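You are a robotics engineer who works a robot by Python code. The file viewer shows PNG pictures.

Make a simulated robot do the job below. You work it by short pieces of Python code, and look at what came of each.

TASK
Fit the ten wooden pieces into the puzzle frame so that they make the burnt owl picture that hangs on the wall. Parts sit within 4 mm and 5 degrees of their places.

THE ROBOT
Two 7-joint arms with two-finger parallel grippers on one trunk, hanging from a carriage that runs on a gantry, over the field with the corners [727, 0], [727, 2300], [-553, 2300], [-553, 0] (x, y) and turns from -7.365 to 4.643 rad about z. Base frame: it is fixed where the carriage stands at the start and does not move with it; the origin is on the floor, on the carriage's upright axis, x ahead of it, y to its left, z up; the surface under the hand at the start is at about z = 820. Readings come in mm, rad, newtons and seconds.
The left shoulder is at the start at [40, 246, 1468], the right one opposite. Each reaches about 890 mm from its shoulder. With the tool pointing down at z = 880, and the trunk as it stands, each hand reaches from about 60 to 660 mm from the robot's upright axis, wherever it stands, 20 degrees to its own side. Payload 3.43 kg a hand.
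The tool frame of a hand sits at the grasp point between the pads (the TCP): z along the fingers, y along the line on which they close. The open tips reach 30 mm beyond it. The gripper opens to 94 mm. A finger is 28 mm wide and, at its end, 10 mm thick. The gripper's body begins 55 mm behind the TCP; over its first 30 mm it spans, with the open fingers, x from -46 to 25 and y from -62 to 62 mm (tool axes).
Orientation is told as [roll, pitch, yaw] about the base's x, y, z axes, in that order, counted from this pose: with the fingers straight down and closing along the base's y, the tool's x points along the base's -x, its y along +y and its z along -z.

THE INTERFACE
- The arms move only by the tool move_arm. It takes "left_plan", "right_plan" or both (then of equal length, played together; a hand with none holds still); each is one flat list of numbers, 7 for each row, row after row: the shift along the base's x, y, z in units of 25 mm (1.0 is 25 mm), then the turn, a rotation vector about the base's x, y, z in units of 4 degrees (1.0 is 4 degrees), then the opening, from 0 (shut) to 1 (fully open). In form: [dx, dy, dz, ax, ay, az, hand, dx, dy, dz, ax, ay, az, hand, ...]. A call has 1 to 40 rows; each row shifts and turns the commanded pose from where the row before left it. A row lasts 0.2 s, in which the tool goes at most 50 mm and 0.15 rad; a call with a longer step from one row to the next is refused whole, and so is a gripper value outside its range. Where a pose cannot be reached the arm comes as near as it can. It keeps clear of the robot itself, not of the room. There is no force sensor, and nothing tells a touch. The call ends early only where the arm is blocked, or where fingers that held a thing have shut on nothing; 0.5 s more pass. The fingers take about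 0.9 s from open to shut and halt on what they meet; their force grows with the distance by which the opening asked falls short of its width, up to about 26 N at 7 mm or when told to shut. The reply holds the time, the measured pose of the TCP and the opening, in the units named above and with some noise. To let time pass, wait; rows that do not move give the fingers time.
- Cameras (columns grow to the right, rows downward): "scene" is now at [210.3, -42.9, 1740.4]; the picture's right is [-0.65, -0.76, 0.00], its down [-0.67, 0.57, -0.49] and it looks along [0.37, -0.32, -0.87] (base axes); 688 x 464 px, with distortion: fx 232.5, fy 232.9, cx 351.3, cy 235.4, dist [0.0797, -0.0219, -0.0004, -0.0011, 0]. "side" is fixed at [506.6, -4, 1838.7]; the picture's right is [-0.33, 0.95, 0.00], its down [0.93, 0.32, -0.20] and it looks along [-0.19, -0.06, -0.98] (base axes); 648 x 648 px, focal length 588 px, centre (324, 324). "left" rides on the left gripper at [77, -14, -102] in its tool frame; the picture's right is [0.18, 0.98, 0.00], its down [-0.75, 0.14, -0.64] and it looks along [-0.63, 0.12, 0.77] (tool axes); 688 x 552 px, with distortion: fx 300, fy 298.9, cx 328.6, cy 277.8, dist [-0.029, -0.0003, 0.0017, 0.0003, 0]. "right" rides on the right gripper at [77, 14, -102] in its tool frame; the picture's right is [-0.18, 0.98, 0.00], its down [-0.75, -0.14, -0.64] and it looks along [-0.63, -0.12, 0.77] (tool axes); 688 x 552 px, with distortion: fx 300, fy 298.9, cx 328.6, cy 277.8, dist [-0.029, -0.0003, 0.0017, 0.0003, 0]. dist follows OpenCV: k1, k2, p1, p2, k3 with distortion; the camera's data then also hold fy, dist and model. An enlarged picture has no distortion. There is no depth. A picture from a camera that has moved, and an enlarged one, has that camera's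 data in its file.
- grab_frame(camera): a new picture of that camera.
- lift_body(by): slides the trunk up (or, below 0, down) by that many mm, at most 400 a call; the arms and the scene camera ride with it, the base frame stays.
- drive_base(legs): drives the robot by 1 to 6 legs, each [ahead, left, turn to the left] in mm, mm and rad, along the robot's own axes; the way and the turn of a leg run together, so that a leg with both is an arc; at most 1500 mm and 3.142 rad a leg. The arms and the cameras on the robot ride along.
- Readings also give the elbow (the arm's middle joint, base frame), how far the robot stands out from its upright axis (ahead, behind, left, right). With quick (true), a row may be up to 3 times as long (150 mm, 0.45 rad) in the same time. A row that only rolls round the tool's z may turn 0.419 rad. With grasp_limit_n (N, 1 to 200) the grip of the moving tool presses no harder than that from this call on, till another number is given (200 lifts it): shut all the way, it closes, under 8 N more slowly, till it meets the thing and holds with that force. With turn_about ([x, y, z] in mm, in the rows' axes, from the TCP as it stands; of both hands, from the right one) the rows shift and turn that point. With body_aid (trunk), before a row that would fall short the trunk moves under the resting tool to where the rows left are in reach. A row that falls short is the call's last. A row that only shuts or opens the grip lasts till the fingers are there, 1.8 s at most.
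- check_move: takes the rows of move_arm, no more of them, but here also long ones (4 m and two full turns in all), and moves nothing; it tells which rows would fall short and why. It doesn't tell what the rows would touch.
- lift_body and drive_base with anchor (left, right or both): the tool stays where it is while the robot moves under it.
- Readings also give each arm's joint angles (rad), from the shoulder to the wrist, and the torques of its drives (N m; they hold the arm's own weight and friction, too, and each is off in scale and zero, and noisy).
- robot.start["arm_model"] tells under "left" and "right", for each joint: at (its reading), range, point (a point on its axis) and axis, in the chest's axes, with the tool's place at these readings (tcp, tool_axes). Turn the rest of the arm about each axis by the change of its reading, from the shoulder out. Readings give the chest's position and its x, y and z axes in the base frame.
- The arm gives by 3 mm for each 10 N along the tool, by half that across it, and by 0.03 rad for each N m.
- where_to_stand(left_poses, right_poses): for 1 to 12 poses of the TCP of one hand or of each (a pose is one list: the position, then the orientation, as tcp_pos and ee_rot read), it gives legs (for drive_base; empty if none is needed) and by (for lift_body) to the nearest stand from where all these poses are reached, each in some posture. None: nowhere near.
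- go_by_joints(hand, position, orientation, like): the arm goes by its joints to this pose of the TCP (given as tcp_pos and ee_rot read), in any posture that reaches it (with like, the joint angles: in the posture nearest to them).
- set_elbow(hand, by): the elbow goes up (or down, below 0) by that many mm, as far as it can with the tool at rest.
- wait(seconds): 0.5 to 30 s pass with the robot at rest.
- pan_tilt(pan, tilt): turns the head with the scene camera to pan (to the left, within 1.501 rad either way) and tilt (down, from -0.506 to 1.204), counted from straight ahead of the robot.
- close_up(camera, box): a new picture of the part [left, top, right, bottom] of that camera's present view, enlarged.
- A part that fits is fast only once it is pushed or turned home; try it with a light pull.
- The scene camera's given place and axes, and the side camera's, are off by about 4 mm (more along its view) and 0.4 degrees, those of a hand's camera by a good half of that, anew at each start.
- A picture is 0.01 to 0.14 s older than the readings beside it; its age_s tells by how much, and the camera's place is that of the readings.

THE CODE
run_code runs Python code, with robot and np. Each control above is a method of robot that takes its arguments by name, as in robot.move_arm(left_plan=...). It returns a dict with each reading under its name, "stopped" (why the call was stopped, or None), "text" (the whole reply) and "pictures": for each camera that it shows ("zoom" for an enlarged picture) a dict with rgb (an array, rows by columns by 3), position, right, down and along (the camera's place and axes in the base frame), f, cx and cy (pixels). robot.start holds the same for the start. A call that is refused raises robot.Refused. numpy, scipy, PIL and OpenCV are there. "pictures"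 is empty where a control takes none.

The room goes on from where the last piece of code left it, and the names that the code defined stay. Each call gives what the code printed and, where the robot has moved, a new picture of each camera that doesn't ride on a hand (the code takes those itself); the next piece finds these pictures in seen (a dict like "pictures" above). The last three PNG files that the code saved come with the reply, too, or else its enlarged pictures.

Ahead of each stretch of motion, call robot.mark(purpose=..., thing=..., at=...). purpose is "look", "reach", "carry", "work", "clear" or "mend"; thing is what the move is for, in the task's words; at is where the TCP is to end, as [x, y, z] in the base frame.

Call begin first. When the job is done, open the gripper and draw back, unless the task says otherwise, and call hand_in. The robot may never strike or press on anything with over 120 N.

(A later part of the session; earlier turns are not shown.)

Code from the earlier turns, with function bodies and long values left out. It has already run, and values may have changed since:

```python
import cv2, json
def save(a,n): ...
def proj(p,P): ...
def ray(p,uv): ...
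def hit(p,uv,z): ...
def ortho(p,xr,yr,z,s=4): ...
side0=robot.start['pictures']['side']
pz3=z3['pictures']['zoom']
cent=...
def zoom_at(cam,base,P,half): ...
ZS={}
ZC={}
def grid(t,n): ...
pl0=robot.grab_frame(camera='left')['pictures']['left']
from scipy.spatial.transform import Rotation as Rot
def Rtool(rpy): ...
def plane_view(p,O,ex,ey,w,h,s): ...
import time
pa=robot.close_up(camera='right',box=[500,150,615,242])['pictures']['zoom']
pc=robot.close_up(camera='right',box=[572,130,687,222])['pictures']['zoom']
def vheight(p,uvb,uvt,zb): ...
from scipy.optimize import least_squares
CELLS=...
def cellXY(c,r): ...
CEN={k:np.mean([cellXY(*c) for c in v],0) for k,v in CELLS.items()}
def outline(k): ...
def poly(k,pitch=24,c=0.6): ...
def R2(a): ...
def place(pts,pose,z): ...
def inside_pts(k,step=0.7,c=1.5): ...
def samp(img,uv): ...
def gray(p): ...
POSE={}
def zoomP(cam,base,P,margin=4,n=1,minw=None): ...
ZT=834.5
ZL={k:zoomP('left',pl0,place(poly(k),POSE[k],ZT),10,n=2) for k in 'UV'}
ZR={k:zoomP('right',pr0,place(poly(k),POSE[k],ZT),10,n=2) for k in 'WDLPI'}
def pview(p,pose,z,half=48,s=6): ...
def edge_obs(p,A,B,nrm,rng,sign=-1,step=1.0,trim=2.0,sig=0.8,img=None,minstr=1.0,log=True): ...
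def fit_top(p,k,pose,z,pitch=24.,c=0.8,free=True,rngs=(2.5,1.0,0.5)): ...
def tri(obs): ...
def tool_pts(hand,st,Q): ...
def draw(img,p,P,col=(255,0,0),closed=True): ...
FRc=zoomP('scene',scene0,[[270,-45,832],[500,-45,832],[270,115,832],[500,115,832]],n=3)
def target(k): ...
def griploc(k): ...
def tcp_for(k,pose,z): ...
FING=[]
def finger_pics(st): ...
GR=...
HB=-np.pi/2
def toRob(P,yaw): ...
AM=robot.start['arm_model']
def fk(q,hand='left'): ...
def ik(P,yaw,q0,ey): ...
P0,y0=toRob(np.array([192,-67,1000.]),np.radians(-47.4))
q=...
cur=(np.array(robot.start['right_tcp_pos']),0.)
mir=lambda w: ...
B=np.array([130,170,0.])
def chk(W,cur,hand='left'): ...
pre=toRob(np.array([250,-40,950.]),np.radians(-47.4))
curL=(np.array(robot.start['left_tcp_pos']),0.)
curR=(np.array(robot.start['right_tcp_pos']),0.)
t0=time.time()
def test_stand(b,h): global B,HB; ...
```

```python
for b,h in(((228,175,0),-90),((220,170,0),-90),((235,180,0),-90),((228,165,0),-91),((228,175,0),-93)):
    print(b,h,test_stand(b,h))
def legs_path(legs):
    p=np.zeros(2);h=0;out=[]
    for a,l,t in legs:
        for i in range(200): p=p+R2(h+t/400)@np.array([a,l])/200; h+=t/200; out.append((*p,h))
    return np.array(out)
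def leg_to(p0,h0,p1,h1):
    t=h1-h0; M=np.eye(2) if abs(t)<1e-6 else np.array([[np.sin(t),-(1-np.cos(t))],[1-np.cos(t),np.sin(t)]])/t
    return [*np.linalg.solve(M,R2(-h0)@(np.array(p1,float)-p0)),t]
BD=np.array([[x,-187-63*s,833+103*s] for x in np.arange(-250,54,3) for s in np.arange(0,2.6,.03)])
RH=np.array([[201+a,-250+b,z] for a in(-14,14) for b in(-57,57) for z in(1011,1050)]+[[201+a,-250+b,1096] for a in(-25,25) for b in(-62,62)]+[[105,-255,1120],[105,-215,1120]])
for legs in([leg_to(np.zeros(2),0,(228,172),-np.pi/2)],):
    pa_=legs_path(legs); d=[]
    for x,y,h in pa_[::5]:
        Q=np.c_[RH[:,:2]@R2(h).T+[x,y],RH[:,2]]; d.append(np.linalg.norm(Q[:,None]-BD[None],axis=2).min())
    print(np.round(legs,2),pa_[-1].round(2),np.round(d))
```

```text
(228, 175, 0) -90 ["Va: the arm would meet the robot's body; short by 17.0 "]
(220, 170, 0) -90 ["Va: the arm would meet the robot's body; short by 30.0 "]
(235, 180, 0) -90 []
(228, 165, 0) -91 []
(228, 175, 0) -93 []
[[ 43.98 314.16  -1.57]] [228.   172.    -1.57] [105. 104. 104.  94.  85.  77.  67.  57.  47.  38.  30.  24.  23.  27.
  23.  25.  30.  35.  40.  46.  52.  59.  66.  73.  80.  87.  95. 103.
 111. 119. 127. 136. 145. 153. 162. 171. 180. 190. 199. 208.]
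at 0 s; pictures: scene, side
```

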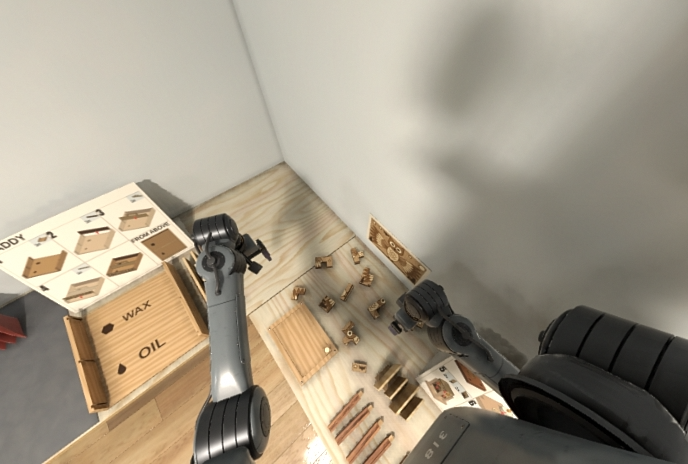

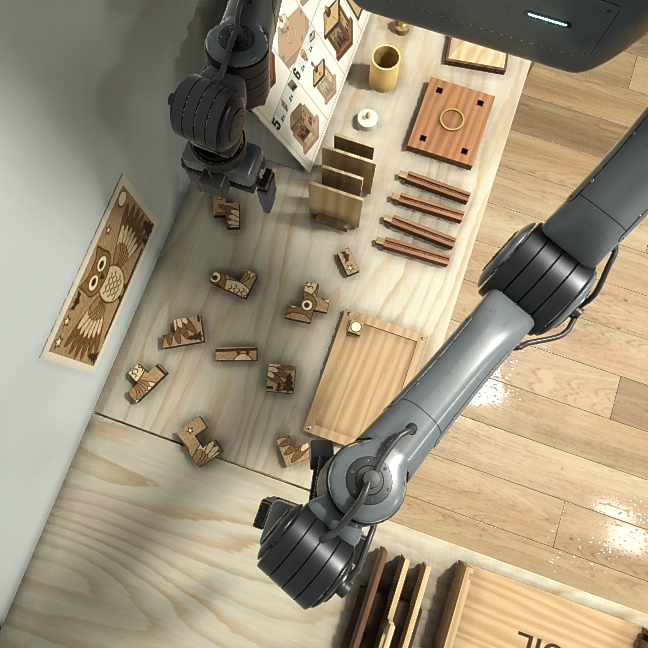

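```python
LEGS=[leg_to(np.zeros(2),0,(110,90),-0.3),leg_to(np.array([110,90.]),-0.3,(232,178),-1.6)]
pa_=legs_path(LEGS); d=[]
for x,y,h in pa_[::10]:
    Q=np.c_[RH[:,:2]@R2(h).T+[x,y],RH[:,2]]; d.append(np.linalg.norm(Q[:,None]-BD[None],axis=2).min())
print(np.round(LEGS,2),min(d), test_stand((232,178,0),np.degrees(-1.6)))
ST=robot.start; YAW=0.0; OPEN=94.
def prof(u,r=0.5):
    u=np.clip(u,0,1); uu=np.linspace(0,1,401); v=np.sin(np.pi/2*np.clip(np.minimum(uu,1-uu)/r,0,1))**1.5; c=np.r_[0,np.cumsum((v[1:]+v[:-1])/2)]
    return np.interp(u,uu,c/c[-1])
def rows_for(segs,op0):
    """segs: (delta[dx,dy,dz,dyaw,dopen], first row, rows, ramp); they overlap so that the path flows"""
    n=int(np.ceil(max(s[1]+s[2] for s in segs)-1e-9)); t=np.arange(n+1)
    X=sum(np.outer(prof((t-s[1])/s[2],s[3] if len(s)>3 else .5),np.array(s[0],float)) for s in segs); D=np.diff(X,axis=0)
    assert np.linalg.norm(D[:,:3],axis=1).max()<=49.9,('step',np.linalg.norm(D[:,:3],axis=1).max())
    assert np.abs(D[:,3]).max()<=0.149,('turn',np.abs(D[:,3]).max()); assert n<=40,n
    return np.c_[D[:,:3]/25,np.zeros((n,2)),np.degrees(D[:,3])/4,np.clip((op0+X[1:,4])/94,0,1)]
def nrows(d,dyaw,r=0.3,mn=4): return max(mn,int(np.ceil(max(np.linalg.norm(d)/45,abs(dyaw)/0.145)/(1-0.89*r))))
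def upd(r):
    global ST,YAW
    ST=r; y=r['left_ee_rot'][2]; YAW=y+2*np.pi*round((YAW-y)/(2*np.pi))
    print('t',r['time_s'],'tcp',r['left_tcp_pos'],'rot',r['left_ee_rot'],'open',r['left_opening'],'stopped',r['stopped'],'q',r['left_joint angles'],'chest',r['chest position'])
def play(rows,check=True,**kw):
    global OPEN,YAW
    pl=[float(v) for v in np.asarray(rows).ravel()]
    if check:
        c=robot.check_move(left_plan=pl)['text']
        if 'every row' not in c: raise RuntimeError(c)
    r=robot.move_arm(left_plan=pl,**kw); OPEN=rows[-1][6]*94; YAW+=np.radians(4*np.sum(np.asarray(rows)[:,5])); upd(r); return r
def tcp(): return np.array(ST['left_tcp_pos'])
pre=toRob(np.array([245,-45,945.]),np.radians(-47.4)); print(pre)
d=pre[0]-tcp(); n=nrows(d,pre[1])
robot.mark(purpose='reach',thing='wooden piece with the bat and star',at=[192,-67,856])
r=play(rows_for([([*d,pre[1],60-94],0,n,.3)],94))
print(r['pictures'].keys())
```

```text
[[ 95.67 105.82  -0.3 ]
 [ -0.66 161.56  -1.3 ]] 62.346683949730355 ["Va: the arm would meet the robot's body; short by 26.0 "]
(array([222.52531969,  19.50595031, 945.        ]), np.float64(0.7727139345546882))
t 3.0 tcp [221.5, 20.1, 946.0] rot [0.002, 0.001, 0.774] open 62.1 stopped None q [-0.105, 0.278, -1.049, 1.948, 0.475, -1.667, 1.372] chest [-1.2, 0.2, 1467.7]
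dict_keys([])
at 3 s; pictures: scene, side
```

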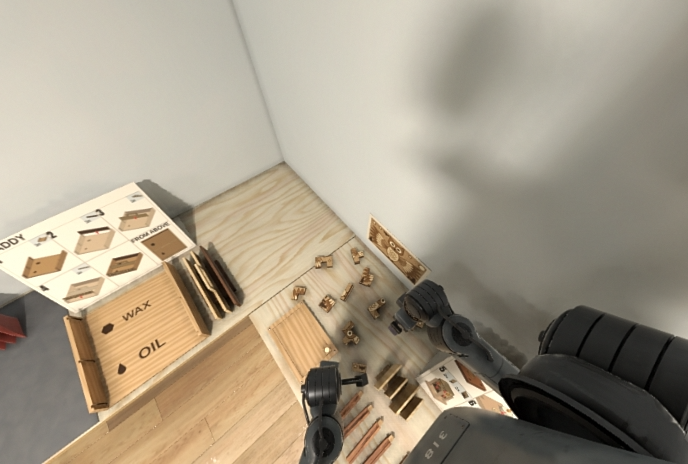

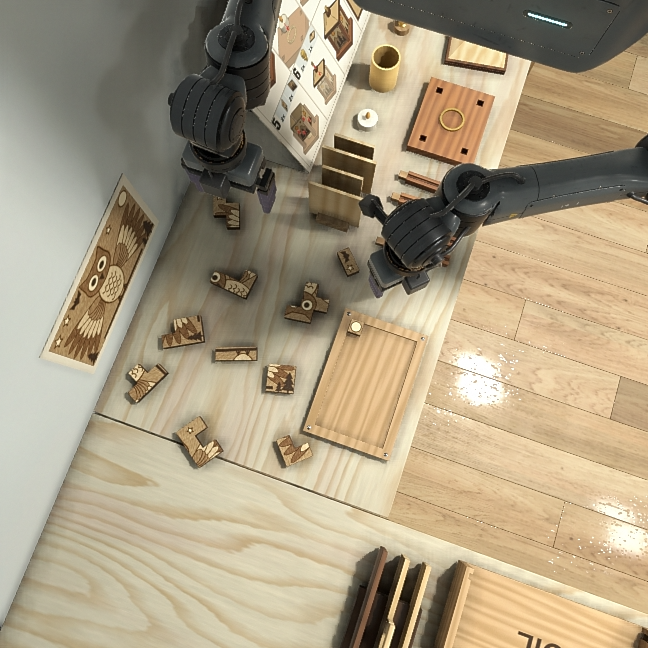

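```python
ST1=ST
FRs=zoomP('side',side0,[[272,-45,832],[500,-45,832],[272,110,832],[500,110,832]],n=4)
FRq=[zoomP('side',side0,[[x,y,832]],n=4) for x in(325,447) for y in(-10,75)]
ZS['V']=zoomP('side',side0,place(poly('V'),POSE['V'],ZT),n=3)
ZS['M']=zoomP('side',side0,[[302,-16,842]],n=3)
pl1=robot.grab_frame(camera='left')['pictures']['left']
f=finger_pics(ST)
def tiles(cam='left',nx=3,ny=2,h=345,n=1):
    out=[]; w=688/nx*1.12; hh=w*552/688
    for j in range(ny):
        for i in range(nx):
            x0=(688-w)*i/(nx-1); y0=(h-hh)*j/(ny-1)
            ps=[robot.close_up(camera=cam,box=[int(x0),int(y0),int(x0+w),int(y0+hh)])['pictures']['zoom'] for _ in range(n)]
            p=dict(ps[0]); p['rgb']=np.mean([q['rgb'] for q in ps],0).round().astype(np.uint8); out.append(p)
    return out
TL1=tiles()
save(pl1['rgb'],'a.png'); save(np.hstack([np.clip((q['rgb']/255.)**0.6*255,0,255).astype(np.uint8) for q in f]),'b.png')
save(ortho(FRs,(260,510),(-55,120),832,4),'c.png')
for nm,p,st in(('0',pl0,robot.start),('1',pl1,ST)):
    R=Rtool(st['left_ee_rot']); print(R.T@(p['position']-st['left_tcp_pos']),R.T@p['along'],R.T@p['right'])
```

```text
[  77.49856122  -13.1        -101.47754929] [-0.63053328  0.1182      0.76703092] [ 1.83699608e-01  9.83000000e-01 -4.83699819e-04]
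[ 77.30362262 -13.6927606  -99.45033051] [-0.63216075  0.11824459  0.76570624] [1.84104224e-01 9.82895764e-01 3.49894302e-04]
at 3 s; pictures: a.png, b.png, c.png
```

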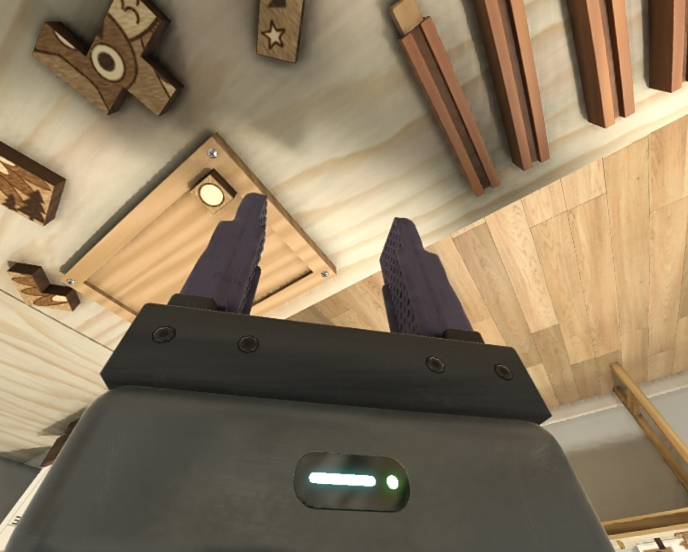

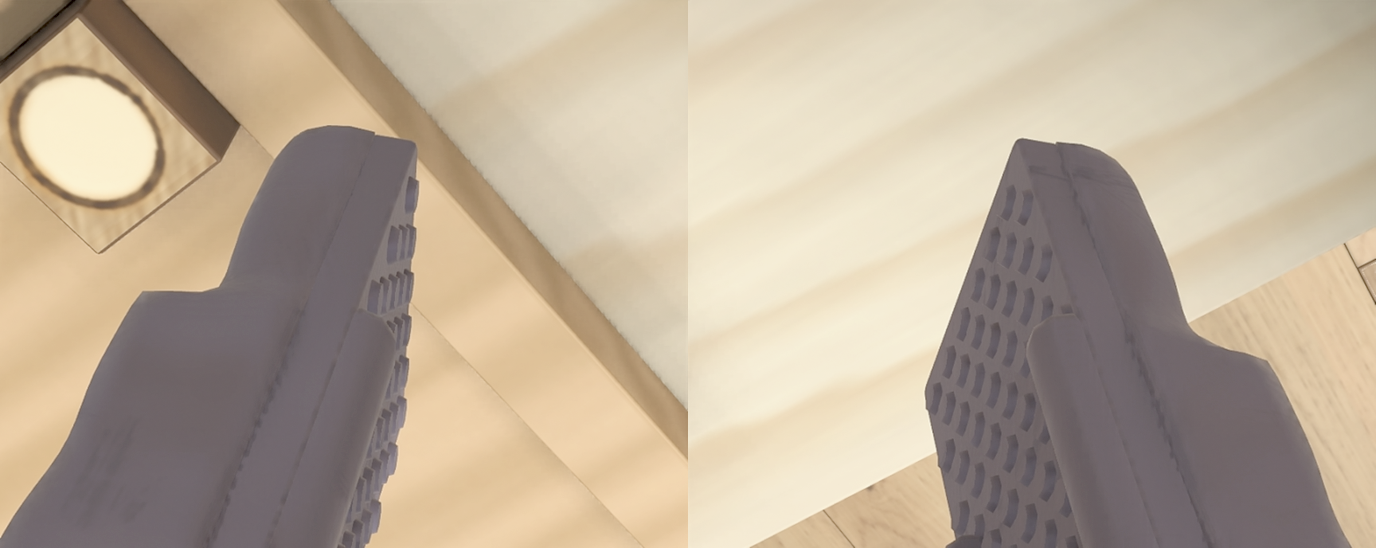

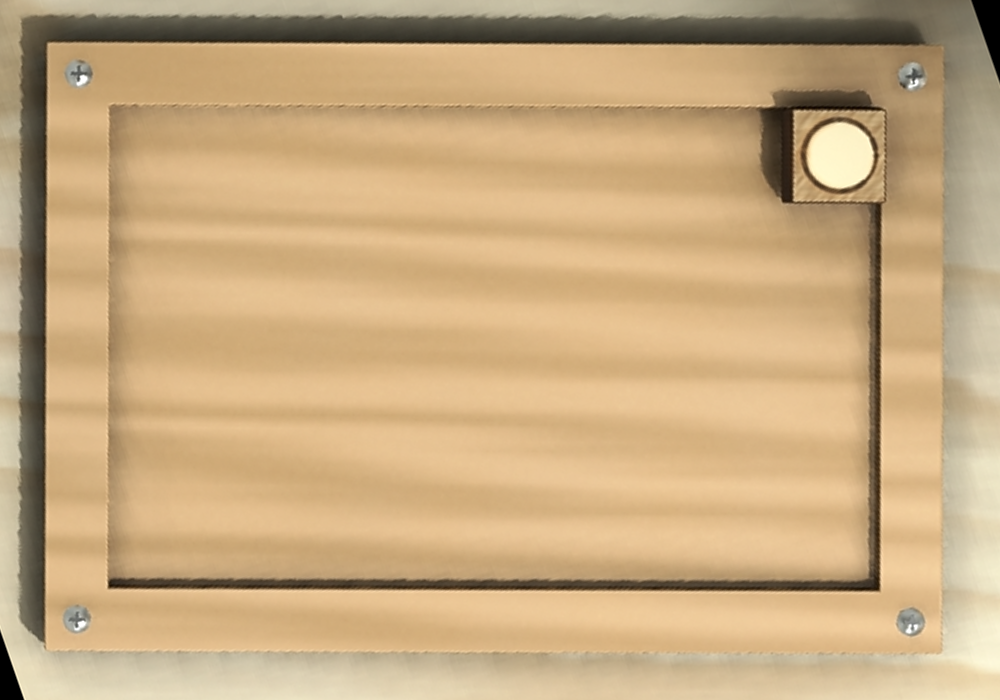

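```python
r=robot.drive_base(legs=[[float(v) for v in l] for l in LEGS]); YAW-=1.6; upd(r); print(r['text'])
pl2=robot.grab_frame(camera='left')['pictures']['left']; ST2=ST; TL2=tiles()
save(pl2['rgb'],'a.png'); save(robot.grab_frame(camera='right')['pictures']['right']['rgb'],'b.png')
R=Rtool(ST['left_ee_rot']); print(R.T@(pl2['position']-ST['left_tcp_pos']),R.T@pl2['along'],R.T@pl2['right'])
```

```text
t 7.5 tcp [242.8, -45.7, 946.5] rot [0.003, 0.0, -0.856] open 62.1 stopped None q [-0.106, 0.276, -1.047, 1.948, 0.475, -1.669, 1.37] chest [233.5, 176.7, 1468.5]
time_s: 7.5
left_tcp_pos: [242.8, -45.7, 946.5]
left_ee_rot: [0.003, 0.0, -0.856]
left_opening: 62.1
left_joint angles: [-0.106, 0.276, -1.047, 1.948, 0.475, -1.669, 1.37]
left_joint torques: [3.44, -3.66, -0.11, 7.29, -0.2, 0.03, 0.01]
left_elbow: [545.2, 138.8, 1134.8]
right_tcp_pos: [-26.7, -8.9, 1040.2]
right_ee_rot: [-0.001, -0.001, -1.627]
right_opening: 94.0
right_joint angles: [-0.712, 0.133, -0.086, 2.482, 0.229, -1.765, -0.073]
right_joint torques: [-1.66, 2.11, 0.53, 8.01, -0.08, -0.08, 0.0]
right_elbow: [-45.5, 349.0, 1194.4]
trunk travel left (down, up): [-781.0, 0.0]
robot x, y, heading: [232.0, 174.0, -1.628]
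stands out: [276.0, 227.0, 383.0, 345.0]
chest position: [233.5, 176.7, 1468.5]
chest axes: [[-0.0575, -0.9983, 0.0], [0.9983, -0.0575, -0.0001], [0.0001, 0.0, 1.0]]
head pan, tilt: [-0.707, 1.063]
[  79.47446461  -15.59836895 -100.24724615] [-0.63237453  0.11713959  0.76575486] [0.18553365 0.98262804 0.00304789]
at 8 s; pictures: scene, side, a.png, b.png
```

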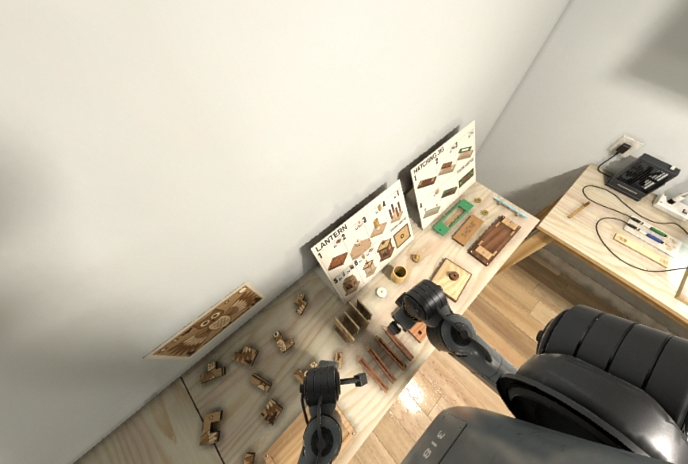

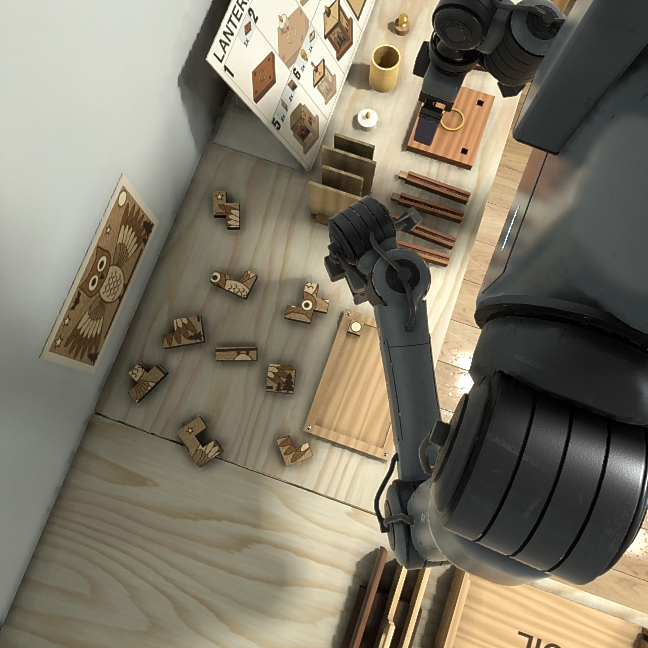

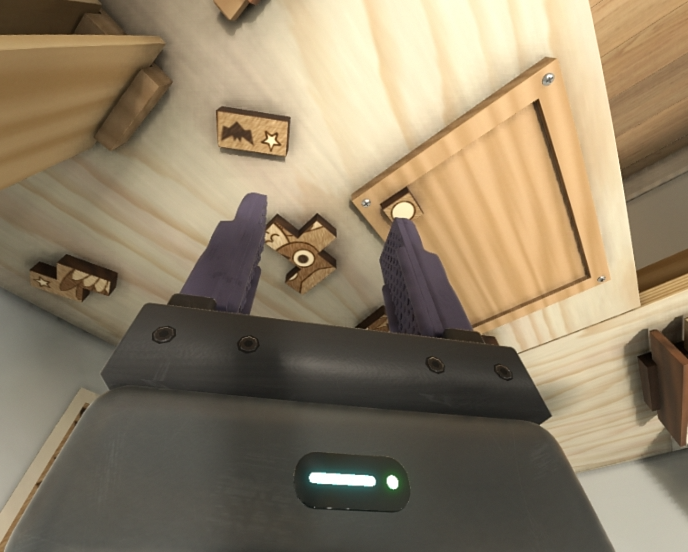

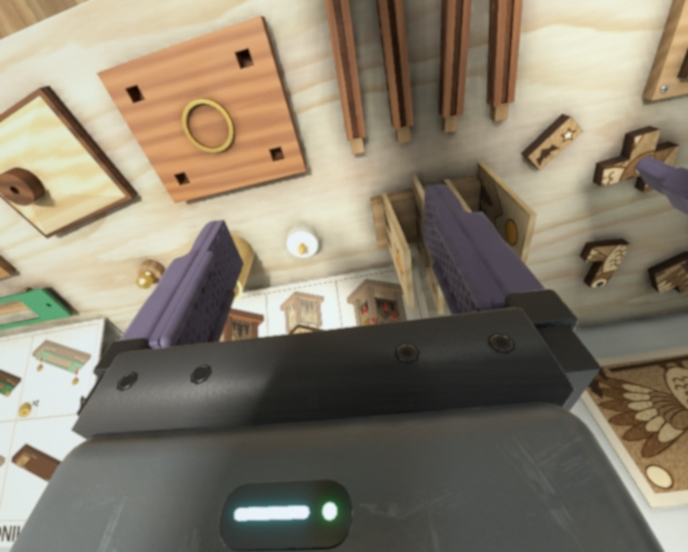

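```python
ZS['W']=zoomP('side',side0,place(poly('W'),POSE['W'],ZT),n=3)
ZT=834.0; TS=6; HALF=52
def corr(p,c):
    """camera p turned by the rotation vector c[3:] about itself and shifted by c[:3]"""
    R=Rot.from_rotvec(c[3:]).as_matrix(); q=dict(p); q['position']=p['position']+c[:3]
    M=np.stack([p['right'],p['down'],p['along']],1); U_,_,Vt=np.linalg.svd(M); M=R@U_@Vt
    q['right'],q['down'],q['along']=M.T; return q
CS=np.array([0,0,1.2,0,0,0.])
def gimg(p):
    if 'g' not in p: p['g']=np.log(p['rgb'].astype(np.float32).mean(2)+8)
    return p['g']
LG=np.stack(np.meshgrid(np.arange(-HALF*TS,HALF*TS+1)/TS,np.arange(-HALF*TS,HALF*TS+1)/TS),-1)
def T3(pose,z):
    T=np.eye(4); T[:2,:2]=R2(pose[2]); T[:3,3]=[pose[0],pose[1],z]; return T
def ap(T,Q):
    Q=np.asarray(Q,float)
    return Q@T[:3,:Q.shape[-1]].T+T[:3,3]
def rect(p,T):
    uv=proj(p,ap(T,LG)).astype(np.float32); h,w=p['rgb'].shape[:2]
    ok=(uv[...,0]>1)&(uv[...,0]<w-2)&(uv[...,1]>1)&(uv[...,1]<h-2); g=gimg(p)
    c=HALF*TS; sc=np.sqrt(abs(np.linalg.det(np.stack([uv[c,c+1]-uv[c,c],uv[c+1,c]-uv[c,c]]))))
    if sc>1.2: g=cv2.GaussianBlur(g,(0,0),0.5*sc)
    return cv2.remap(g,uv[...,0],uv[...,1],cv2.INTER_CUBIC),ok
def mask(k,c):
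    m=np.zeros(LG.shape[:2],np.uint8); cv2.fillPoly(m,[np.round((poly(k,24,c)+HALF)*TS).astype(np.int32)],1); return m
TPL={}
def make_templates():
    for k in cent:
        p=corr(ZS[k],CS); x,e,n=fit_top(p,k,POSE[k],ZT,24,0.73,False,(1.5,.6,.4)); POSE[k]=x[:3]; TPL[k]=rect(p,T3(POSE[k],ZT))[0]
make_templates()
def centers(k):
    out=[]; m=mask(k,1.2)
    for c in CELLS[k]:
        o=(cellXY(*c)-CEN[k])*24
        for dx in(-5.4,0,5.4,12):
            for dy in(-5.4,0,5.4,12):
                j,i=np.round((o+[dx,dy]+HALF)*TS).astype(int)
                if m[i-30:i+31,j-30:j+31].all(): out.append((i,j))
    return out
PC={k:centers(k) for k in CELLS}
def match(p,k,T,rng=1.5,thr=0.88):
    """patch matches: local points, pixels, 2x2 weights (in local mm)"""
    im,ok=rect(p,T); im=cv2.GaussianBlur(im,(0,0),1.3); tp=cv2.GaussianBlur(TPL[k],(0,0),1.1); r=int(rng*TS)+1; out=[]
    im=np.pad(im,r); ok=np.pad(ok,r)
    for i,j in PC[k]:
        t=tp[i-30:i+31,j-30:j+31]; s=cv2.matchTemplate(im[i-30:i+31+2*r,j-30:j+31+2*r],t,cv2.TM_CCOEFF_NORMED)
        a,b=np.unravel_index(s.argmax(),s.shape)
        if s[a,b]<thr or min(a,b)==0 or max(a,b)==2*r or not ok[i-30+a:i+31+a,j-30+b:j+31+b].all(): continue
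        n=s[a-1:a+2,b-1:b+2].astype(float); g=np.array([n[1,2]-n[1,0],n[2,1]-n[0,1]])/2; hxy=(n[2,2]+n[0,0]-n[0,2]-n[2,0])/4
        Hh=-np.array([[n[1,2]+n[1,0]-2*n[1,1],hxy],[hxy,n[2,1]+n[0,1]-2*n[1,1]]]); ev,V=np.linalg.eigh(Hh)
        if ev[0]<=1e-4: continue
        d=np.linalg.solve(Hh,g)
        if np.abs(d).max()>1.5: continue
        q=LG[i,j]; q2=q+(np.array([b-r,a-r])+d)/TS
        Wt=(V*np.sqrt(np.clip(ev/(1.03-s[a,b])/0.4,0,1)))@V.T
        out.append((q,proj(p,ap(T,q2)),Wt,s[a,b]))
    if not out: return None
    return [np.array(v) for v in zip(*out)]
def back(p,uv,T):
    d=ray(p,uv)@T[:3,:3]; o=(p['position']-T[:3,3])@T[:3,:3]; return (o+d*(-o[2]/d[:,2])[:,None])[:,:2]
def mres(p,m,T): return np.einsum('nij,nj->ni',m[2],back(p,m[1],T)-m[0]).ravel()
Z2={k:zoomP('left',pl2,place(poly(k),POSE[k],ZT),10,n=2) for k in 'DFW'}
pr2=robot.grab_frame(camera='right')['pictures']['right']
ZR2={k:zoomP('right',pr2,place(poly(k),POSE[k],ZT),10,n=2) for k in 'DFL'}
VIEWS={'side':[(ZS[k],k) for k in cent],'scene':[(ZC[k],k) for k in cent],'l0':[(ZL[k],k) for k in ZL],'r0':[(ZR[k],k) for k in ZR],
 'l1':[(TL1[0],'F'),(TL1[1],'D'),(TL1[3],'O'),(TL1[3],'V')],'l2':[(Z2[k],k) for k in Z2],'r2':[(ZR2[k],k) for k in ZR2]}
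CC={v:np.zeros(6) for v in VIEWS}; CC['side']=CS.copy()
def solve_view(v,rng):
    ms=[(p,k,match(corr(p,CC[v]),k,T3(POSE[k],ZT),rng,0.85)) for p,k in VIEWS[v]]; ms=[m for m in ms if m[2] is not None]
    f=lambda c:np.concatenate([mres(corr(p,c),m,T3(POSE[k],ZT)) for p,k,m in ms]+[c[:3]*0.01,c[3:]*10])
    s=least_squares(f,CC[v],loss='cauchy',f_scale=rng/8,x_scale=[1,1,1,.003,.003,.003]); CC[v]=s.x
    return ms,np.median(np.abs(s.fun))
MS={}
for v in VIEWS:
    if v!='side': solve_view(v,7)
    MS[v],e=solve_view(v,1.5); print(v,CC[v][:3].round(2),np.degrees(CC[v][3:]).round(2),round(e,3),[(k,len(m[0])) for p,k,m in MS[v]])
```

```text
side [-0.   -0.01  1.2 ] [ 0. -0.  0.] 0.001 [('W', 45), ('L', 45), ('D', 21), ('F', 57), ('P', 61), ('I', 33), ('O', 49), ('T', 45), ('U', 57), ('V', 33)]
scene [2.8  2.53 2.99] [-0.41  0.32  0.22] 0.021 [('W', 4), ('L', 45), ('D', 21), ('F', 57), ('P', 61), ('I', 33), ('O', 49), ('T', 45), ('U', 57), ('V', 33)]
l0 [0.27 0.4  4.63] [ 0.04 -0.1  -0.36] 0.005 [('U', 57), ('V', 33)]
r0 [ 4.16  2.62 -1.73] [-0.21 -0.09  0.22] 0.023 [('W', 45), ('D', 21), ('L', 45), ('P', 61), ('I', 33)]
l1 [0.17 0.61 4.63] [ 0.08 -0.17 -0.36] 0.009 [('F', 56), ('D', 9), ('O', 31), ('V', 33)]
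l2 [1.92 3.53 3.58] [ 0.01 -0.14 -0.34] 0.007 [('D', 21), ('F', 56), ('W', 45)]
r2 [ 3.84  0.74 -3.73] [-0.12  0.03  0.22] 0.018 [('D', 21), ('F', 26), ('L', 45)]
at 8 s; pictures: 289_zoom.png, 290_zoom.png, 291_zoom.png
```

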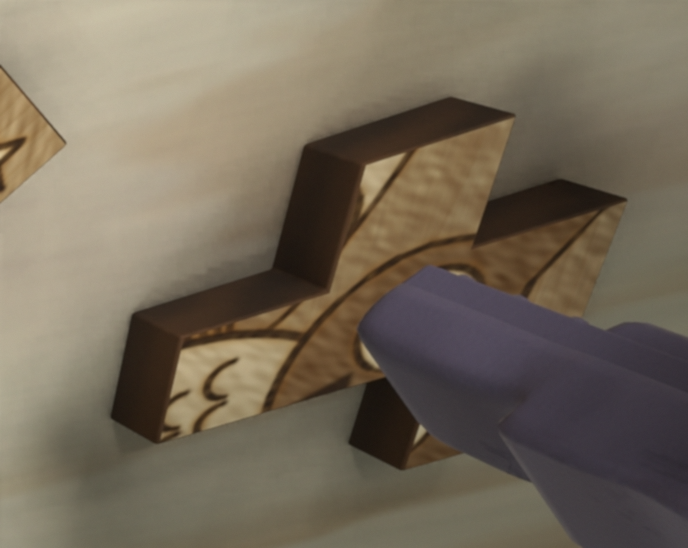

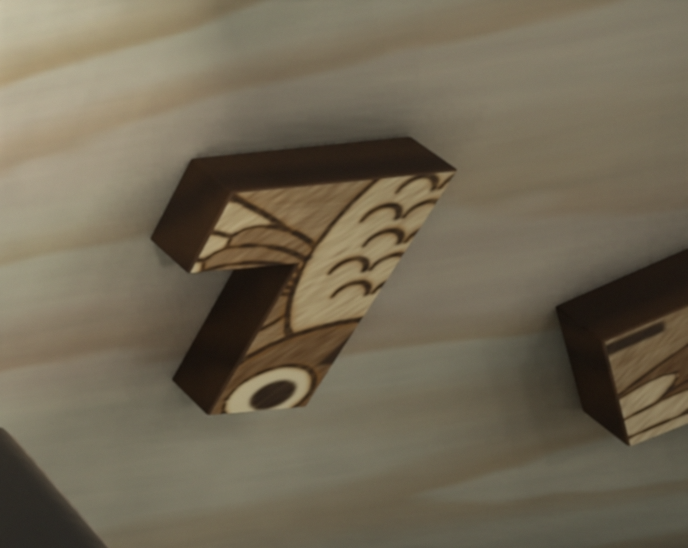

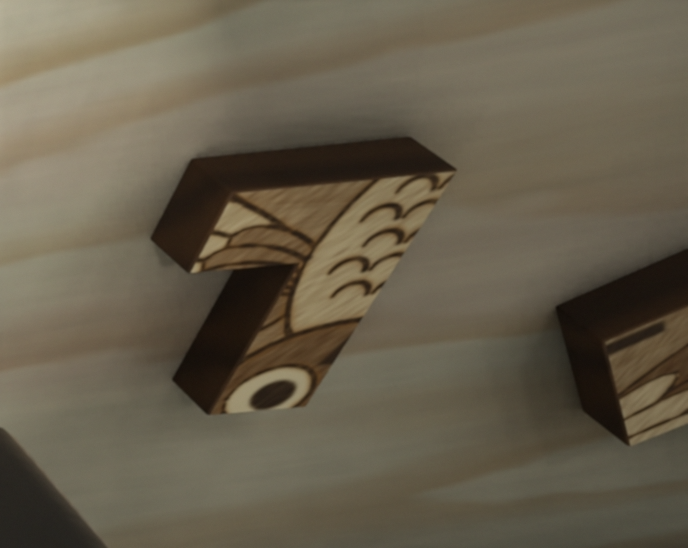

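```python
KS=list(cent); VS=list(VIEWS)
def bundle():
    def f(x):
        C=x[:6*len(VS)].reshape(-1,6); Pz=x[6*len(VS):].reshape(-1,3); r=[]
        for v,c in zip(VS,C):
            for p,k,m in MS[v]: r.append(mres(corr(p,c),m,T3(Pz[KS.index(k)],ZT)))
        for v in('l0','l1','r0','side','scene'): r.append(C[VS.index(v)][[0,1,5]]*[.002,.002,.5])
        return np.concatenate(r)
    x0=np.r_[np.concatenate([CC[v] for v in VS]),np.concatenate([POSE[k] for k in KS])]
    s=least_squares(f,x0,loss='soft_l1',f_scale=.05,x_scale=[1,1,1,.003,.003,.003]*len(VS)+[1,1,.02]*10,max_nfev=30)
    for i,v in enumerate(VS): CC[v]=s.x[6*i:6*i+6]
    for i,k in enumerate(KS): POSE[k]=s.x[6*len(VS)+3*i:][:3]
    return np.median(np.abs(s.fun))
for it in range(2):
    print('res',bundle()); CS=CC['side'].copy()
    fits=[fit_top(corr(ZS[k],CS),k,POSE[k],ZT,rngs=(1,.5))[0][3:] for k in 'WLFPITUV']; print(np.round(fits,3).T)
    make_templates()
    for v in VIEWS: MS[v],e=solve_view(v,1.5); print(v,CC[v][:3].round(2),np.degrees(CC[v][3:]).round(2),round(e,3))
for p,k,v in((ZL['U'],'U','l0'),(ZL['V'],'V','l0'),(Z2['F'],'F','l2'),(TL1[0],'F','l1'),(Z2['D'],'D','l2'),(ZR['L'],'L','r0')):
    x,e,n=fit_top(corr(p,CC[v]),k,POSE[k],ZT,rngs=(.8,.4)); print(v,k,(x[:3]-POSE[k]).round(3),x[3:].round(3),round(e,3))
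save(np.zeros((8,8,3),np.uint8),'a.png')
```

```text
res 0.009640586038955233
[[23.977 24.04  23.978 23.94  24.052 23.98  24.007 24.041]
 [ 0.682  0.736  0.696  0.641  0.755  0.661  0.722  0.742]]
side [-1.46 -0.31  0.82] [-0.06  0.01  0.03] 0.001
scene [1.61 1.34 2.97] [-0.43  0.34  0.25] 0.02
l0 [-1.4  -0.81  4.49] [ 0.02 -0.09 -0.33] 0.005
r0 [ 2.66  1.07 -1.7 ] [-0.21 -0.09  0.24] 0.019
l1 [-1.41 -0.91  4.59] [ 0.08 -0.17 -0.33] 0.008
l2 [0.46 2.02 3.64] [ 0.02 -0.11 -0.32] 0.006
r2 [ 2.32 -0.82 -3.61] [-0.12  0.05  0.24] 0.018
res 0.009360946539087887
[[23.977 24.039 23.974 23.94  24.051 23.982 24.005 24.048]
 [ 0.682  0.735  0.693  0.641  0.755  0.662  0.721  0.752]]
side [-1.48 -0.27  0.74] [-0.07  0.01  0.02] 0.001
scene [1.65 1.3  2.95] [-0.43  0.35  0.24] 0.02
l0 [-1.44 -0.94  4.46] [ 0.02 -0.09 -0.34] 0.005
r0 [ 2.6   0.99 -1.7 ] [-0.21 -0.09  0.23] 0.019
l1 [-1.43 -1.01  4.58] [ 0.08 -0.17 -0.33] 0.008
l2 [0.47 1.92 3.64] [ 0.02 -0.1  -0.34] 0.006
r2 [ 2.33 -0.88 -3.59] [-0.12  0.06  0.23] 0.018
l0 U [-0.004  0.032  0.001] [24.02  0.79] 0.017
l0 V [-0.024  0.022 -0.001] [23.98   0.705] 0.012
l2 F [-0.146 -0.017 -0.001] [24.028  0.807] 0.027
l1 F [-0.186 -0.026 -0.   ] [23.998  0.773] 0.037
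l2 D [-0.131  0.024 -0.001] [23.989  0.756] 0.001
r0 L [-0.26  -0.094 -0.001] [23.93   0.649] 0.036
at 8 s; pictures: a.png
```

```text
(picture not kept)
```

```python
def seg_res(p,A,B,uv):
    """distance in mm of the rays through uv from the line A-B"""
    n=np.cross(A-p['position'],B-p['position']); n/=np.linalg.norm(n); d=ray(p,uv); d/=np.linalg.norm(d,axis=1,keepdims=True)
    return d@n*np.linalg.norm((A+B)/2-p['position'])
rowsA=[]
for p,k,v in((ZL['U'],'U','l0'),(ZL['V'],'V','l0'),(Z2['F'],'F','l2'),(TL1[0],'F','l1'),(Z2['D'],'D','l2'),(ZR['L'],'L','r0'),(ZR2['L'],'L','r2'),(Z2['W'],'W','l2'),(ZR['D'],'D','r0')):
    p=corr(p,CC[v]); V=place(poly(k,24,.5),POSE[k],ZT-14)
    for i in range(len(V)):
        A,Bb=V[i],V[(i+1)%len(V)]; d=(Bb-A)/np.linalg.norm(Bb-A); n=np.array([d[1],-d[0],0]); w=p['position']-A; tn=w@n/w[2]
        if tn<0.04: continue
        ts,ds,uv,st=edge_obs(p,A,Bb,n,1.5,+1,log=False,minstr=2)
        if len(ds)>8: rowsA.append((tn,np.median(ds),np.median(np.abs(ds-np.median(ds)))))
rowsA=np.array(sorted(rowsA)); print(rowsA.round(2).T); g=rowsA[rowsA[:,2]<.06]; print(np.polyfit(g[:,0],g[:,1],1))
FZ=[zoomP('left',pl2,[[x,y,831]],n=2,minw=140) for x,y in((286,96),(292,-24),(485,96))]
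save(grid([q['rgb'] for q in FZ],2),'a.png')
```

```text
[[ 0.04  0.08  0.1   0.19  0.21  0.22  0.23  0.27  0.28  0.29  0.29  0.34
   0.35  0.35  0.38  0.39  0.4   0.41  0.41  0.42  0.43  0.44  0.49  0.49
   0.5   0.51  0.51  0.78  0.94  1.02  1.16  1.27]
 [ 0.26  0.1   0.22  0.14  0.02  0.26  0.26  0.14  0.22  0.06  0.1   0.18
   0.06  0.06 -0.02  0.22 -0.02  0.06 -0.02  0.22  0.1   0.08 -0.06  0.06
   0.1   0.02  0.02  0.02  0.02 -0.02  0.02 -0.02]
 [ 0.    0.    0.    0.    0.    0.    0.    0.    0.    0.04  0.04  0.
   0.    0.    0.    0.12  0.    0.    0.    0.08  0.    0.02  0.28  0.
   0.04  0.    0.    0.04  0.02  0.02  0.    0.  ]]
[-0.17786535  0.16472853]
at 8 s; pictures: a.png
```

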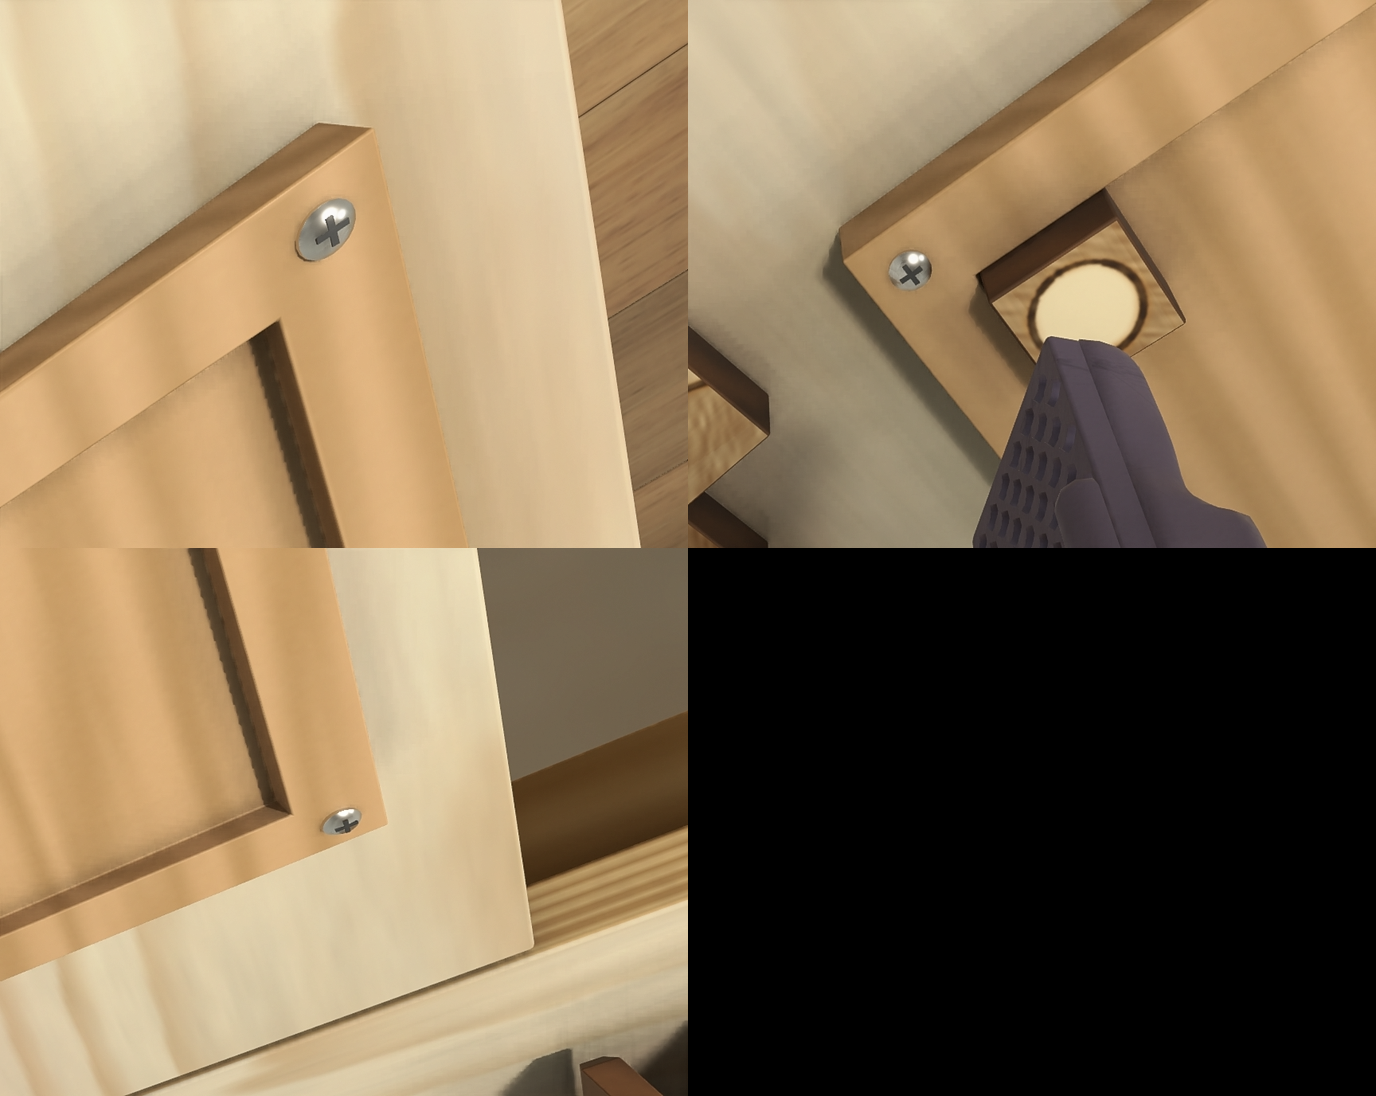

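```python
cs=lambda p:corr(p,CC['side']); c2=lambda p:corr(p,CC['l2']); cr=lambda p:corr(p,CC['r0'])
print('inner',tri([(c2(FZ[0]),(282,319)),(cs(pz3),(550,179)),(cr(pc),(525,762-548))]).round(2))
print('outer',tri([(c2(FZ[0]),(373,129)),(cs(pz3),(598,155)),(cr(pc),(663,662-548))]).round(2), tri([(c2(FZ[1]),(843-688,259)),(cs(pz3),(241,37)),(cr(pa),(196,129))]).round(2))
print('outer low',tri([(c2(FZ[0]),(319,123)),(cr(pc),(604,644-548))]).round(2))
print('recess',vheight(c2(FZ[2]),(293,814-548),(275,803-548),832))
print('moon',tri([(c2(FZ[1]),(991-688,301)),(cs(pz3),(267,81)),(cr(pa),(292,221))]).round(2),tri([(c2(FZ[1]),(1185-688,322)),(cs(pz3),(304,150)),(cr(pa),(385,315))]).round(2))
def fr_segs(x):
    """x: pose(3), inner half (2), outer half (2), rim z, floor z"""
    T=T3(x[:3],0); S=[]
    for nm,(a,b),z in(('in',x[3:5],x[7]),('out',x[5:7],x[7]),('floor',x[3:5],x[8]),('foot',x[5:7],819.85)):
        V=ap(T,[[-a,-b,z],[a,-b,z],[a,b,z],[-a,b,z]])
        for i in range(4): S.append((nm,i,V[i],V[(i+1)%4]))
    return S
FX=np.r_[384.6,30.5,np.radians(-.13),96.4,60.4,112,76,832,826]
ims=[]
for p in(cs(FRq[0]),cs(FRq[3]),c2(FZ[0]),c2(FZ[2])):
    im=p['rgb'].copy()
    for nm,i,A,Bb in fr_segs(FX): draw(im,p,A+np.linspace(0,1,20)[:,None]*(Bb-A),closed=False)
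    ims.append(im[:548,:648])
save(grid(ims,2),'a.png')
```

```text
inner [288.44  91.24 833.02]
outer [272.88 106.45 832.84] [272.75 -44.92 831.94]
outer low [273.02 106.57 820.6 ]
recess (np.float64(-4.68), np.float64(4.26), array([482.4,  91.2, 832. ]))
moon [289.14 -28.73 841.7 ] [311.45  -6.09 842.63]
at 8 s; pictures: a.png
```

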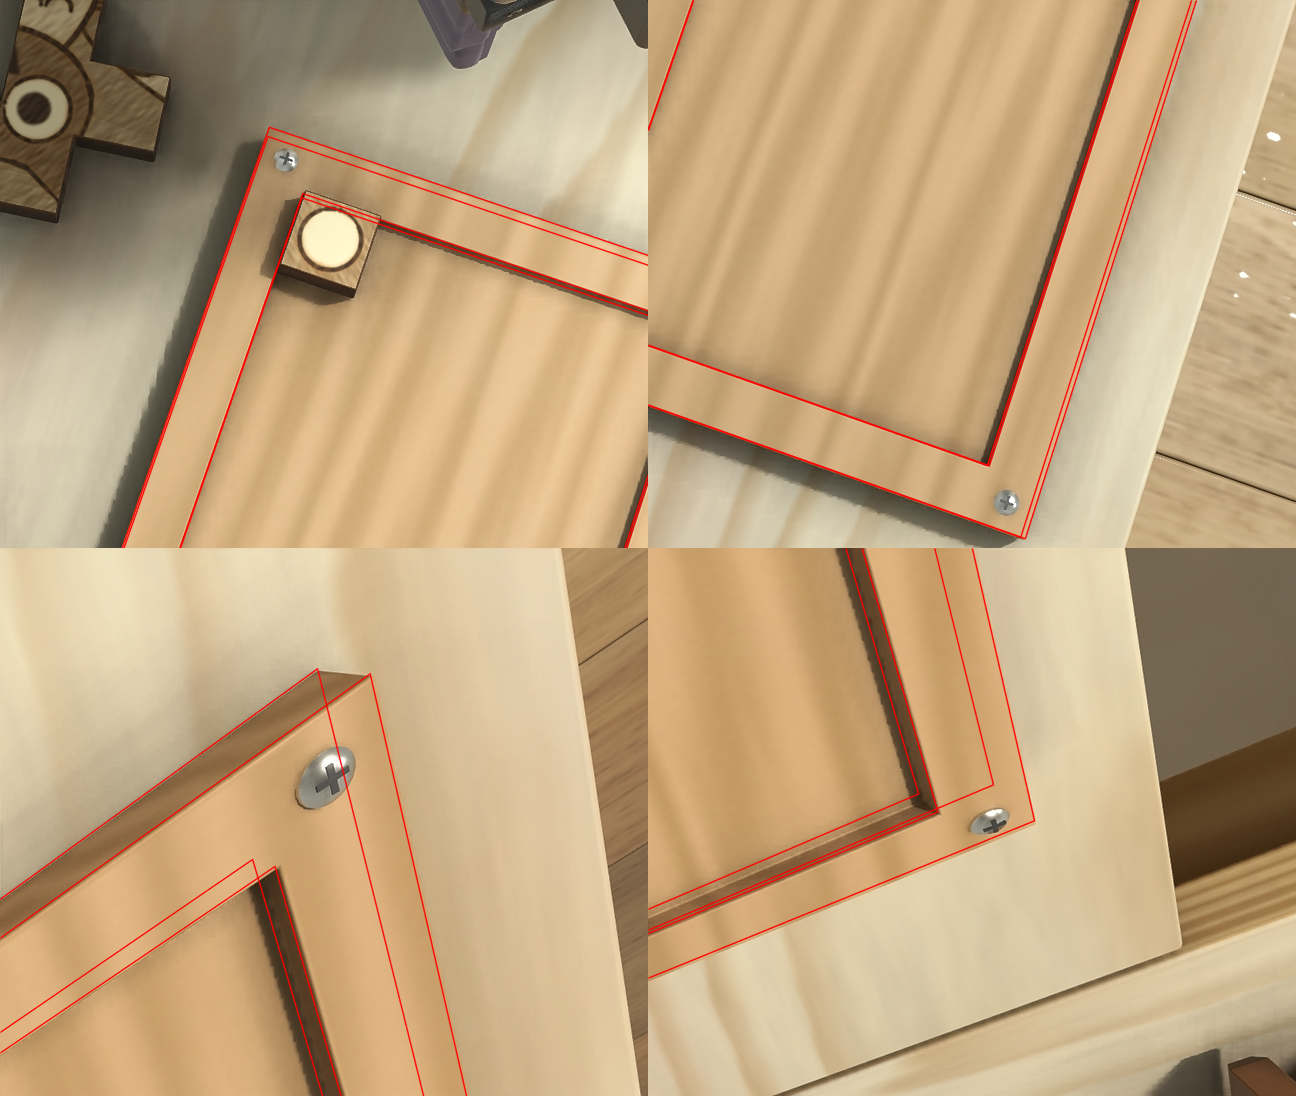

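```python
ZM=842.0
x,e,n=fit_top(cs(ZS['M']),'M',np.array([300.3,-17.4,0]),ZM,24,0.73,False,(1.2,.6,.4)); POSE['M']=x[:3]; TPL['M']=rect(cs(ZS['M']),T3(POSE['M'],ZM))[0]; print('moon',x,e)
FX[7]=832.3; FX[8]=828
def frame_obs(p,x,rng,kinds=('in','out','floor','foot')):
    img=gray(p); blue=p['rgb'][...,2].astype(np.float32); out=[]
    for j,(nm,i,A,Bb) in enumerate(fr_segs(x)):
        if nm not in kinds: continue
        d=(Bb-A)/np.linalg.norm(Bb-A); n=np.array([d[1],-d[0],0]); w=p['position']-A; tn=w@n/w[2]
        if nm=='floor' and (tn>-0.5 or i!=1): continue
        if nm=='foot' and tn<0.15: continue
        if nm=='in' and tn>-0.05: continue
        if nm=='out' and tn>-0.02: continue
        if min((A-p['position'])@p['along'],(Bb-p['position'])@p['along'])<15: continue
        ts,ds,uv,st=edge_obs(p,A,Bb,n,rng,{'in':1,'out':0,'floor':-1,'foot':1}[nm],step=2,img=blue if nm in('out','foot') else img,log=False,minstr=4)
        if len(ts)>4: out.append((j,uv))
    return out
FV={'side':FRq,'scene':[FRc],'l2':FZ,'r0':[pa,pc],'l1':[TL1[0],TL1[3],TL1[4]]}
for rng in(1.2,.6):
    FO={v:[(p,frame_obs(corr(p,CC[v]),FX,rng)) for p in FV[v]] for v in FV}
    MM=[(v,p,match(corr(p,CC[v]),'M',T3(POSE['M'],ZM),1.5,.85)) for v,p in(('side',ZS['M']),('l2',FZ[1]),('r0',pa),('l1',FING[1][1][0]))]
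    def f(x):
        C=x[:6*len(VS)].reshape(-1,6); Pz=x[6*len(VS):6*len(VS)+30].reshape(-1,3); fx=x[-13:-4]; r=[]; S=fr_segs(fx)
        for v,c in zip(VS,C):
            for p,k,m in MS[v]: r.append(mres(corr(p,c),m,T3(Pz[KS.index(k)],ZT)))
            for p,ob in FO.get(v,[]):
                q=corr(p,c)
                for j,uv in ob: r.append(0.5*seg_res(q,S[j][2],S[j][3],uv))
        for v,p,m in MM: r.append(mres(corr(p,C[VS.index(v)]),m,T3(x[-4:-1],x[-1])))
        for v in('l0','l1','r0','side','scene'): r.append(C[VS.index(v)][[0,1,5]]*[.002,.002,.5])
        return np.concatenate(r)
    x0=np.r_[np.concatenate([CC[v] for v in VS]),np.concatenate([POSE[k] for k in KS]),FX,POSE['M'],ZM]
    s=least_squares(f,x0,loss='cauchy',f_scale=.06,x_scale='jac',max_nfev=25)
    for i,v in enumerate(VS): CC[v]=s.x[6*i:6*i+6]
    for i,k in enumerate(KS): POSE[k]=s.x[6*len(VS)+3*i:][:3]
    FX=s.x[-13:-4].copy(); POSE['M']=s.x[-4:-1].copy(); ZM=s.x[-1]
    print(FX.round(3),np.degrees(FX[2]),POSE['M'],ZM, 'moon in frame',R2(-FX[2])@(POSE['M'][:2]-FX[:2]))
S=fr_segs(FX)
for v in FO:
    print(v,CC[v][:3].round(2),np.degrees(CC[v][3:]).round(2),[(S[j][0],S[j][1],round(float(np.median(seg_res(corr(p,CC[v]),S[j][2],S[j][3],uv))),2)) for p,ob in FO[v] for j,uv in ob])
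```

```text
moon [ 3.00623201e+02 -1.75126768e+01 -3.41417784e-03  2.40000000e+01
  7.30000000e-01] 0.058534579686635516
[ 3.84621e+02  2.97020e+01 -4.00000e-03  9.66140e+01  6.05260e+01
  1.12182e+02  7.59690e+01  8.32556e+02  8.27995e+02] -0.20409123820216338 [ 3.00360341e+02 -1.81046380e+01 -3.71057493e-03] 841.9387295892478 moon in frame [-84.08984195 -48.10670242]
[ 3.84609e+02  2.98180e+01 -4.00000e-03  9.65560e+01  6.05200e+01
  1.12152e+02  7.59580e+01  8.32623e+02  8.28038e+02] -0.20329348748602208 [ 3.00378263e+02 -1.79813365e+01 -3.48929657e-03] 841.9558417020418 moon in frame [-84.06073759 -48.0975264 ]
side [-1.57  0.81  0.11] [-0.17  0.03  0.  ] [('in', 2, -0.0), ('in', 3, 0.01), ('out', 0, 0.0), ('out', 3, 0.13), ('in', 2, -0.0), ('in', 3, 0.01), ('out', 2, 0.15), ('out', 3, 0.14), ('in', 2, 0.0), ('out', 0, -0.0), ('in', 2, -0.0), ('out', 2, -0.03)]
scene [2.12 1.12 3.08] [-0.45  0.4   0.21] [('in', 1, 0.01), ('in', 2, -0.01), ('out', 1, 0.02), ('out', 2, -0.01)]
l2 [-0.01  1.7   3.3 ] [-0.05 -0.18 -0.37] [('in', 2, -0.01), ('out', 2, -0.0), ('foot', 3, -0.03), ('in', 0, 0.01), ('out', 0, -0.01), ('foot', 3, -0.08), ('in', 1, -0.09), ('in', 2, 0.03), ('out', 1, 0.03), ('out', 2, 0.0), ('floor', 1, 0.0)]
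r0 [ 2.4   0.79 -1.53] [-0.25 -0.05  0.21] [('foot', 3, -0.04), ('in', 2, 0.03), ('out', 2, -0.03), ('foot', 3, -0.03)]
l1 [-1.64 -1.49  4.72] [ 0.1  -0.15 -0.36] [('foot', 3, -0.08), ('in', 1, -0.1), ('in', 2, 0.07), ('out', 1, -0.0), ('floor', 1, -0.01), ('foot', 3, -0.04), ('in', 2, 0.03), ('out', 2, -0.04), ('foot', 3, -0.03)]
at 8 s; pictures: none, as the robot has not moved
```

```python
FR=FX[:3].copy()
def camM(p): return np.stack([p['right'],p['down'],p['along']],1)
Rs=[Rot.from_matrix(Rtool([0,0,st['left_ee_rot'][2]]).T@camM(corr(p,CC[v]))) for st,p,v in((robot.start,pl0,'l0'),(ST1,pl1,'l1'),(ST2,pl2,'l2'))]
RTC=Rot.concatenate(Rs).mean(); print([np.degrees((r*RTC.inv()).as_rotvec()).round(2) for r in Rs]); RTC=RTC.as_matrix()
def incam(p,pos,R):
    q=dict(p); q['position']=np.array(pos,float); q['right'],q['down'],q['along']=R.T; return q
fo=[(FING[0][1][0],(424,144),1,-1,0),(FING[0][1][0],(431,432),-1,-1,0),(FING[0][1][1],(345,151),1,1,0),(FING[0][1][1],(238,403),-1,1,0),
    (FING[1][1][0],(417,141),1,-1,1),(FING[1][1][1],(329,138),1,1,1),(FING[1][1][1],(236,392),-1,1,1)]
for o2 in(60,62.1):
    f=lambda x:np.concatenate([proj(incam(p,x[:3],Rot.from_rotvec([0,0,x[5]]).as_matrix()@RTC),[sx*x[3],sy*([94,o2][i]/2+x[4]),30])-uv for p,uv,sx,sy,i in fo])
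    s=least_squares(f,[77,-14,-102,14,0,0],x_scale='jac'); print(o2,s.x.round(3),s.fun.round(1))
X=tri([(incam(FING[1][1][0],c2(pl2)['position'],camM(c2(pl2))),(417,141)),(corr(ZR2['F'],CC['r2']),(430,266))])
print('corner',X,proj(corr(ZR2['F'],CC['r2']),X),'from camera, tool axes',Rtool([0,0,YAW]).T@(X-c2(pl2)['position']))
pf=zoomP('right',pr2,[X],n=3); im=np.clip((pf['rgb']/255.)**0.6*255,0,255).astype(np.uint8); save(cv2.resize(im,None,fx=1.5,fy=1.5),'a.png')
```

```text
[array([0.04, 0.09, 0.04]), array([-0.  , -0.01,  0.02]), array([-0.04, -0.08, -0.06])]
60 [ 8.47470e+01 -1.51950e+01 -1.12998e+02  1.46840e+01  3.83200e+00
 -4.00000e-03] [ 0.1  0.9 -0.5 -0.7  1.7  0.1 -2.1 -2.2  0.3  0.4  0.5 -0.6 -0.3  1.9]
62.1 [ 7.95120e+01 -1.42570e+01 -1.04166e+02  1.37770e+01  6.93000e-01
 -4.00000e-03] [ 0.1  0.9 -0.5 -0.7  1.7  0.1 -2.1 -2.2  0.3  0.4  0.5 -0.6 -0.3  1.9]
corner [208.51103237 -55.86772    916.01594687] [430.34110753 264.26512136] from camera, tool axes [-65.97070288 -17.76508689 133.98680436]
at 8 s; pictures: a.png
```

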